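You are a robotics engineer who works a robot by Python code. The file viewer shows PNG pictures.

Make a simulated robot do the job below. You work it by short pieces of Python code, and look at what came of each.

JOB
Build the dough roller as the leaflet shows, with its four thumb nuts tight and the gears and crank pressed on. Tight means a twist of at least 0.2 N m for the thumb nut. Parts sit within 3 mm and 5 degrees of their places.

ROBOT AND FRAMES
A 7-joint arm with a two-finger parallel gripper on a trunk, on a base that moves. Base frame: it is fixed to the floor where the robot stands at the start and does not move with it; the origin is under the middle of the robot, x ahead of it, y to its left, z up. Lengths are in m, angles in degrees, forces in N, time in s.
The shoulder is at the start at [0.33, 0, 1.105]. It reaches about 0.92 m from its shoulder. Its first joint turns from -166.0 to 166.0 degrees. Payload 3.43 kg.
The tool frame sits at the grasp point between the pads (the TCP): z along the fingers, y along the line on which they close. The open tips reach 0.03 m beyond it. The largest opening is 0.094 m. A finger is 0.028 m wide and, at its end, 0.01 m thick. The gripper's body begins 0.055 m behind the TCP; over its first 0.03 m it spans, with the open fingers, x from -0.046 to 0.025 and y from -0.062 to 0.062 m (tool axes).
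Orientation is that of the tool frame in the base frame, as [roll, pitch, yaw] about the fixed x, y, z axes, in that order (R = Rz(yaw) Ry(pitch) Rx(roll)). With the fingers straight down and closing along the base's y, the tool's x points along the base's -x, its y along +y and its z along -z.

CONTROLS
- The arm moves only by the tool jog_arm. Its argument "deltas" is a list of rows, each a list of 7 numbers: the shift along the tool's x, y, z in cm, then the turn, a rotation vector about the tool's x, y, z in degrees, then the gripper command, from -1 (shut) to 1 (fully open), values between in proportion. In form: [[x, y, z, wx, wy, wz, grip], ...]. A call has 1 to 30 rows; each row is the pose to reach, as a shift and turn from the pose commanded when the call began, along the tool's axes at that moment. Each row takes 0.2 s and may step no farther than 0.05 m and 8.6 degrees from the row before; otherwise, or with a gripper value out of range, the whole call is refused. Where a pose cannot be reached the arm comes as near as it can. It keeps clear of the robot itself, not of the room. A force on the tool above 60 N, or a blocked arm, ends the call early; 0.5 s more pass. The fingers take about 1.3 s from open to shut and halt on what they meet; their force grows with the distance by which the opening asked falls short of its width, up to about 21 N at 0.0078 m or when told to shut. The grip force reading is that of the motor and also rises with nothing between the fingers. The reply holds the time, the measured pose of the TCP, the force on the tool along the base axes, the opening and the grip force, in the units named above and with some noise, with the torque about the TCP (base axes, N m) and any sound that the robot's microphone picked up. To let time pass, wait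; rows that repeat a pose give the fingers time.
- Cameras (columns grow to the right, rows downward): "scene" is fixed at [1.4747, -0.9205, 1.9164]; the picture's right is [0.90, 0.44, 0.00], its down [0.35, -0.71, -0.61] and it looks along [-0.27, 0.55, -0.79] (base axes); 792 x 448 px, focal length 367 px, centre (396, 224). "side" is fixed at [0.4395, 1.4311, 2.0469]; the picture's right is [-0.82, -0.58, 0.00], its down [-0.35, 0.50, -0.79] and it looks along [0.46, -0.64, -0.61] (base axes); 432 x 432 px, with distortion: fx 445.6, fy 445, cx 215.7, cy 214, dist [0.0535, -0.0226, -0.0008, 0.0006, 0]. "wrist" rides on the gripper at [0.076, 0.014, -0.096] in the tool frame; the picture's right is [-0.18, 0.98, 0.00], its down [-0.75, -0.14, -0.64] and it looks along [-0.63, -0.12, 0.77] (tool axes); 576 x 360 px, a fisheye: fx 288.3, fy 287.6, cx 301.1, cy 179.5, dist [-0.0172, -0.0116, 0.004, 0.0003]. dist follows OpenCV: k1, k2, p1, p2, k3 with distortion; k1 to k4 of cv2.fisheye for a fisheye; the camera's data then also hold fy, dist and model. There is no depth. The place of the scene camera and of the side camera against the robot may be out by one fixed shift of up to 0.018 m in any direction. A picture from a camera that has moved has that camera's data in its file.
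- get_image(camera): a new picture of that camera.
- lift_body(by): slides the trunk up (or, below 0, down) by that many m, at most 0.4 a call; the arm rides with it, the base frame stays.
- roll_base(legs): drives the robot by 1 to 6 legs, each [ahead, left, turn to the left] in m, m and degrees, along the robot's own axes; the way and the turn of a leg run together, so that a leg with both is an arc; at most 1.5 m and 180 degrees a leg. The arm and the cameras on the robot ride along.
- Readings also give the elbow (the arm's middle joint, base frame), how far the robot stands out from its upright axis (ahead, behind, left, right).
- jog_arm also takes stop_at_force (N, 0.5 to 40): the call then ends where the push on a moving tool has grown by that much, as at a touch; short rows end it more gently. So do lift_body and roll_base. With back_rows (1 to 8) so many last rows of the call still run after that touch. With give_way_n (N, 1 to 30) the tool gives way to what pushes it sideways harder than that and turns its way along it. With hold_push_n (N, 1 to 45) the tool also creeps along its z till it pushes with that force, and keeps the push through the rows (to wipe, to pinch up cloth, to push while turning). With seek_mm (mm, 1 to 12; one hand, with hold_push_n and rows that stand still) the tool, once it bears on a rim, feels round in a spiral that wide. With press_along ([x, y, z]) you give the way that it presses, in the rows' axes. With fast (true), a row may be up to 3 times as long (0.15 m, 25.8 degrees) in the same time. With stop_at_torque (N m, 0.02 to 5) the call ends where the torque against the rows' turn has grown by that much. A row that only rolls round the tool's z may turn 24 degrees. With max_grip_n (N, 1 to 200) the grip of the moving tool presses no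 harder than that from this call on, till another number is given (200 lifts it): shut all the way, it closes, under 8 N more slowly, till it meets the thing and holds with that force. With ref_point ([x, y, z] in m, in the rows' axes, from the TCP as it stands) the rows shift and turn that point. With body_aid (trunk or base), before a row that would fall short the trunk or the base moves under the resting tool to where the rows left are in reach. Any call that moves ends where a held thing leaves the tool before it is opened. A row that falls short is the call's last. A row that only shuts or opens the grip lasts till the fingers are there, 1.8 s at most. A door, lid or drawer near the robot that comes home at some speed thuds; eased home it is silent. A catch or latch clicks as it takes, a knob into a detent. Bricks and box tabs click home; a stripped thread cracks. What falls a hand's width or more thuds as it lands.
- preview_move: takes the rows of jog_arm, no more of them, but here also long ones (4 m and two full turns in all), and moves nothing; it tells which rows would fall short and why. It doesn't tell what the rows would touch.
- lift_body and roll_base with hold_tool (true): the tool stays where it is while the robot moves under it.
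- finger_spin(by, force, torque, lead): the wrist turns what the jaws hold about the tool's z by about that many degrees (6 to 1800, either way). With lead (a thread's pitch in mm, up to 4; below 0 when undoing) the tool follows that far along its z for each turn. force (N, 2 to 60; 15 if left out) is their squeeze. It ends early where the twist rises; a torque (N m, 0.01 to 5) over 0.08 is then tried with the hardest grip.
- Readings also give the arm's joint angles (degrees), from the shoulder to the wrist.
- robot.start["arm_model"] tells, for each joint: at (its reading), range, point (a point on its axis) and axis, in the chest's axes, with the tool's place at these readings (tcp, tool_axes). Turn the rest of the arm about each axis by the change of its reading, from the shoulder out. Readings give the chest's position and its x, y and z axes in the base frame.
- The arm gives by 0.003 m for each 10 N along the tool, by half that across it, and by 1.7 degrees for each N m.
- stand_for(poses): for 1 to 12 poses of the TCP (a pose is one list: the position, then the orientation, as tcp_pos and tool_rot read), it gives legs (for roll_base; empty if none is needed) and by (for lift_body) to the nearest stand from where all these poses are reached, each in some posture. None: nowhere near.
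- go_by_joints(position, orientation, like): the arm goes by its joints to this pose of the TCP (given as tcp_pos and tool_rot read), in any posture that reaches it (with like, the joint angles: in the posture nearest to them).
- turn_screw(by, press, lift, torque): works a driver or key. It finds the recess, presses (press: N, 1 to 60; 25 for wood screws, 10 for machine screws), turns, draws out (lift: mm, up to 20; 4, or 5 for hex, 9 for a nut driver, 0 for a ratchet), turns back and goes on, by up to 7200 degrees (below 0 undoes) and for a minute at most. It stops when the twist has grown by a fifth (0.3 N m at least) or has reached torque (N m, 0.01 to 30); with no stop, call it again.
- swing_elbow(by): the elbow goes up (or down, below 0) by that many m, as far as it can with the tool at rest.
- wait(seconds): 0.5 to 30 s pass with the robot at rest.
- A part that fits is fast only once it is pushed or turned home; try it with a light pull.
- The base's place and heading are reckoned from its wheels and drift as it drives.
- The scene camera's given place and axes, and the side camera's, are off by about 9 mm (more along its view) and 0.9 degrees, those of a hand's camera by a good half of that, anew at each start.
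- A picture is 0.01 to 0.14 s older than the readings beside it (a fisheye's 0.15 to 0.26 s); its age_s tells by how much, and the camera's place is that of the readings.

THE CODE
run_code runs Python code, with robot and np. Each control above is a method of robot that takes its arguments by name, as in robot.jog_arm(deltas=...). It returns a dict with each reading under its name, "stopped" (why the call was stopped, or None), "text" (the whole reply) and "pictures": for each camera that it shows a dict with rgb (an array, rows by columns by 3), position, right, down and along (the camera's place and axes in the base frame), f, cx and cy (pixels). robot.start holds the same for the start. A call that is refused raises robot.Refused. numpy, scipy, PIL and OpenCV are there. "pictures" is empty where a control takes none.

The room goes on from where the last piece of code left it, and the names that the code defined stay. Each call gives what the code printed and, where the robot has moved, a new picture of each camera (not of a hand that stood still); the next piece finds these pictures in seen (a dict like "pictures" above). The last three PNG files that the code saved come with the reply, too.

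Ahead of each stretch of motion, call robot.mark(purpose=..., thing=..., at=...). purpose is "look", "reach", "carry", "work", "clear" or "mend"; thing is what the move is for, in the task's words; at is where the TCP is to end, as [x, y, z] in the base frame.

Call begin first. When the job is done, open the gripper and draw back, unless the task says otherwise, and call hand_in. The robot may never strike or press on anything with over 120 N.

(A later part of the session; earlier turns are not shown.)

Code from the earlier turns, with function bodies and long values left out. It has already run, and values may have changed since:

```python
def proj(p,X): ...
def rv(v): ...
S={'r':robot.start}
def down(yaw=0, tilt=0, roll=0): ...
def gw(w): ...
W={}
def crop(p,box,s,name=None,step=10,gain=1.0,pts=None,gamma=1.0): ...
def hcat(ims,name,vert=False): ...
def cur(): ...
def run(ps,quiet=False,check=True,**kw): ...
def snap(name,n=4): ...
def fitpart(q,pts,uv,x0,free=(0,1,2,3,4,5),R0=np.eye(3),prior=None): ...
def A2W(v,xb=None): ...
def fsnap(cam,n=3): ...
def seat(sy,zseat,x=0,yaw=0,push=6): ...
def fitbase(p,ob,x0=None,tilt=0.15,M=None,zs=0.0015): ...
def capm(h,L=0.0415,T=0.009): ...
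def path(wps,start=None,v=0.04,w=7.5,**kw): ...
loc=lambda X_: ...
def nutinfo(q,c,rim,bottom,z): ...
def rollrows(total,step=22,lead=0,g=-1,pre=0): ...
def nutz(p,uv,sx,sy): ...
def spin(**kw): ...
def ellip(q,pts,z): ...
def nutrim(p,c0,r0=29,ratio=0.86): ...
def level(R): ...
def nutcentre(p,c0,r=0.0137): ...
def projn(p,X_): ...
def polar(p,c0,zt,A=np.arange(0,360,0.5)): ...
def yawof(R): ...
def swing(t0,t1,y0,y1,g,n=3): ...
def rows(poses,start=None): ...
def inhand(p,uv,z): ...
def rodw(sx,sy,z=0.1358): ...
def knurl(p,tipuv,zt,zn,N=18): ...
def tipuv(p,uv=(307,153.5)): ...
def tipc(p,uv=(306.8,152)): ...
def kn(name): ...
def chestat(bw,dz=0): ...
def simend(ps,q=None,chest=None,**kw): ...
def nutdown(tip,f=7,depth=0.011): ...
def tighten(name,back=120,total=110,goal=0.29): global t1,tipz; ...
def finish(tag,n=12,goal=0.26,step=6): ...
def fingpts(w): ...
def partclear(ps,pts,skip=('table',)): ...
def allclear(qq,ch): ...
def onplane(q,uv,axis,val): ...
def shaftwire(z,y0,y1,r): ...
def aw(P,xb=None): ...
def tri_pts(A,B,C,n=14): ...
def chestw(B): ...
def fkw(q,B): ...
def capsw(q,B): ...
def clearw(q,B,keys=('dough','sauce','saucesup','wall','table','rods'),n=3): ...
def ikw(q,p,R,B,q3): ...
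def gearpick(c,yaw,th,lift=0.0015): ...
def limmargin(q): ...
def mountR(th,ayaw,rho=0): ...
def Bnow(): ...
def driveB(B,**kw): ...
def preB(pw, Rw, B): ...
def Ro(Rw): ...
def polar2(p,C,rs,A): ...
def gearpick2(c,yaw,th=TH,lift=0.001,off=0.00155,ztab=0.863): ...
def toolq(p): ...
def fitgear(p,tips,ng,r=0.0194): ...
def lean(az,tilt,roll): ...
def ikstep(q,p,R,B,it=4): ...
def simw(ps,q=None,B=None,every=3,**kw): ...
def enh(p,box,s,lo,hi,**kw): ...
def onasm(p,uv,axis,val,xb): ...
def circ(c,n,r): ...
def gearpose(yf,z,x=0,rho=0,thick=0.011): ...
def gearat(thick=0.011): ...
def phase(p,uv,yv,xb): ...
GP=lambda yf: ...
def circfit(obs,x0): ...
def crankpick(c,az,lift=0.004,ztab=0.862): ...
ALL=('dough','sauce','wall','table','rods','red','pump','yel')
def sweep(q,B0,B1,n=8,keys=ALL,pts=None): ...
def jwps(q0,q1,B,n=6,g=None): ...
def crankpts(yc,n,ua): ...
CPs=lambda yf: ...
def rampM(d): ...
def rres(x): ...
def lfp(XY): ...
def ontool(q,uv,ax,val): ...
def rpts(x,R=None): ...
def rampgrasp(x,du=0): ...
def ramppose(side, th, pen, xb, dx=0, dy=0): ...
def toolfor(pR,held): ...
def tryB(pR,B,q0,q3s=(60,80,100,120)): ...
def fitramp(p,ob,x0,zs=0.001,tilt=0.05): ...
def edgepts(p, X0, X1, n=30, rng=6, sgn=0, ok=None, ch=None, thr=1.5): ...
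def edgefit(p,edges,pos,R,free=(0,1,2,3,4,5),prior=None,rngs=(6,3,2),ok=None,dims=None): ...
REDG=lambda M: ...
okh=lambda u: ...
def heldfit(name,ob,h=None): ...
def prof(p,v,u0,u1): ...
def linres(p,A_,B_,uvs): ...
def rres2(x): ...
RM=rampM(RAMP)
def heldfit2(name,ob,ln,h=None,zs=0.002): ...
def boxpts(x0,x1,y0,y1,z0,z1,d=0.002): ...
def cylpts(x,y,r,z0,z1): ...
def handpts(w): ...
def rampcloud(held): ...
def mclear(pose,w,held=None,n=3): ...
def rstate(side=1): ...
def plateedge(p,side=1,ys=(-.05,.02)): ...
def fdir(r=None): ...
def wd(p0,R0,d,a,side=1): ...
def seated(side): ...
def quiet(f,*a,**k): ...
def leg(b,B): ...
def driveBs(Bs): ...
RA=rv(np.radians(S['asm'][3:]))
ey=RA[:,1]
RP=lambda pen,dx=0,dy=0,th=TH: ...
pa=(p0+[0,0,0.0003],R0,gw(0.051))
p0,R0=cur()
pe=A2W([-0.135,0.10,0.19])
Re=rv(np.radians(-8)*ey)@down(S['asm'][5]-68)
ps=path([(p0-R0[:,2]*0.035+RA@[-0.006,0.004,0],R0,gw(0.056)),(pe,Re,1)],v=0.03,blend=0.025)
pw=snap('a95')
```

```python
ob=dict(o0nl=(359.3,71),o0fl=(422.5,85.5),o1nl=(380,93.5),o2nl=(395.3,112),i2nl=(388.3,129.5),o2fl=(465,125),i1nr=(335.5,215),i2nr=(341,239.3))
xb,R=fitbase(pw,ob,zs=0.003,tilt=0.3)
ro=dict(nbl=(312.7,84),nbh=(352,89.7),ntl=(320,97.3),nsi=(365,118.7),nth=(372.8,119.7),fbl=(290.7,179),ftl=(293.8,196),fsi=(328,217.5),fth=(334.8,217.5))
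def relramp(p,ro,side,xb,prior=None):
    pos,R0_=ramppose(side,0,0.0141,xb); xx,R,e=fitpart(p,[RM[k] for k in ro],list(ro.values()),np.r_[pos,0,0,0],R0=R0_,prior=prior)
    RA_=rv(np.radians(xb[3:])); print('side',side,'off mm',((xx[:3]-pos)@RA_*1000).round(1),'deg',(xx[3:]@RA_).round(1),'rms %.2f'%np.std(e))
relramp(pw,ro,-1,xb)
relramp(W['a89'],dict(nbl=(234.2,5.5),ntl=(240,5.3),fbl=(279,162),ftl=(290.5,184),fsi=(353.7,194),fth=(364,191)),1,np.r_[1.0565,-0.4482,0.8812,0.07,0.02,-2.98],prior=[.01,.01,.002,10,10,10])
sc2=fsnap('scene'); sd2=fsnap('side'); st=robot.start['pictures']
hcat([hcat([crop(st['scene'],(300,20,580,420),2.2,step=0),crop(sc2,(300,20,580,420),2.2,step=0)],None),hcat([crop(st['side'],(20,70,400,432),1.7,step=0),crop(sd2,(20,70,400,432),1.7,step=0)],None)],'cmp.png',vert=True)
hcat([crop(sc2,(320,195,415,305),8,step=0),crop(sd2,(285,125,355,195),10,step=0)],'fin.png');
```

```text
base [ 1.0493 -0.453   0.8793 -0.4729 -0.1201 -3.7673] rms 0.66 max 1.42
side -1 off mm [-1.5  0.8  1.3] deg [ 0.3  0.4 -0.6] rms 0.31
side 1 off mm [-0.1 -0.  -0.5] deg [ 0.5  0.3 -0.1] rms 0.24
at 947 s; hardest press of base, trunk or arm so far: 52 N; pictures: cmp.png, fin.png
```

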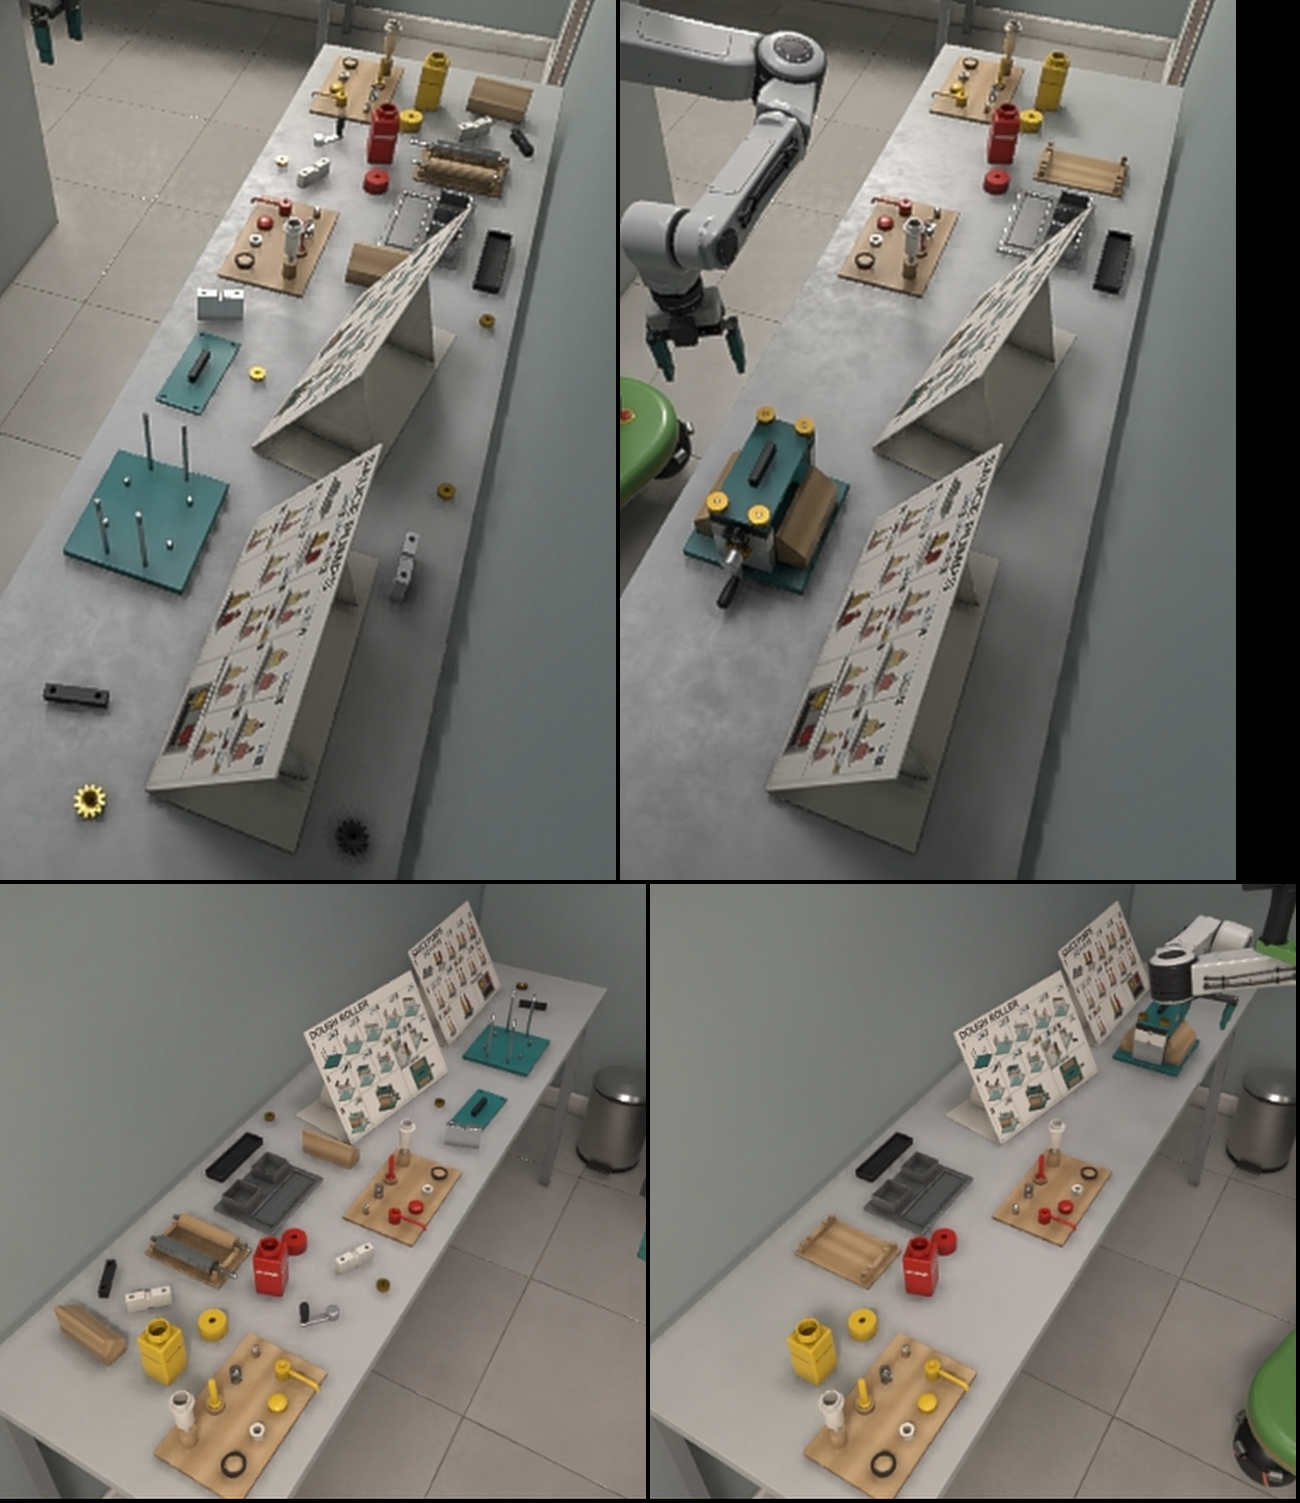

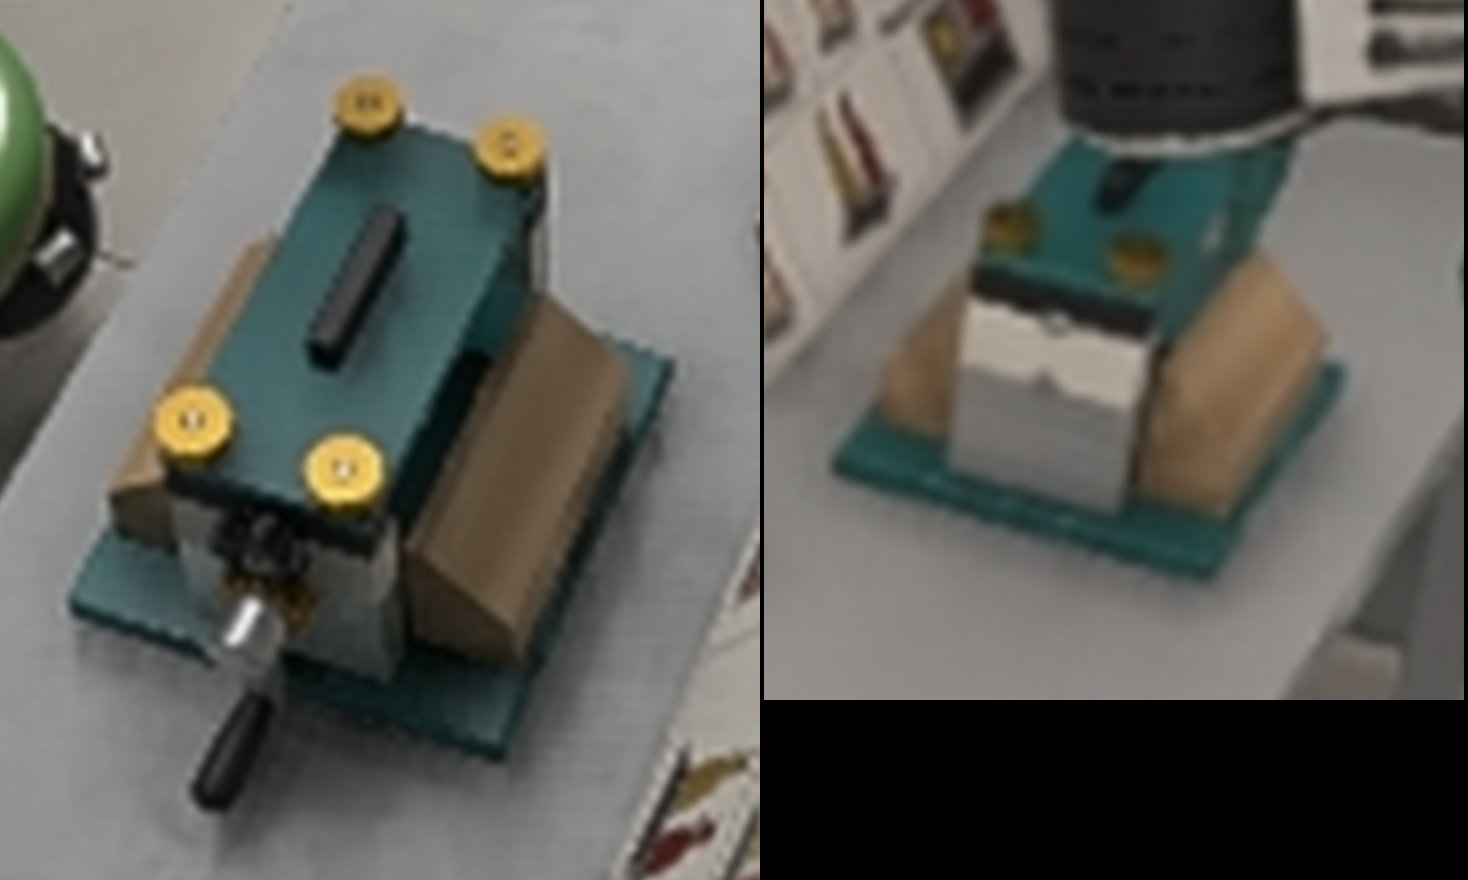

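Request:
hand_in()

```text
Handed in.
```

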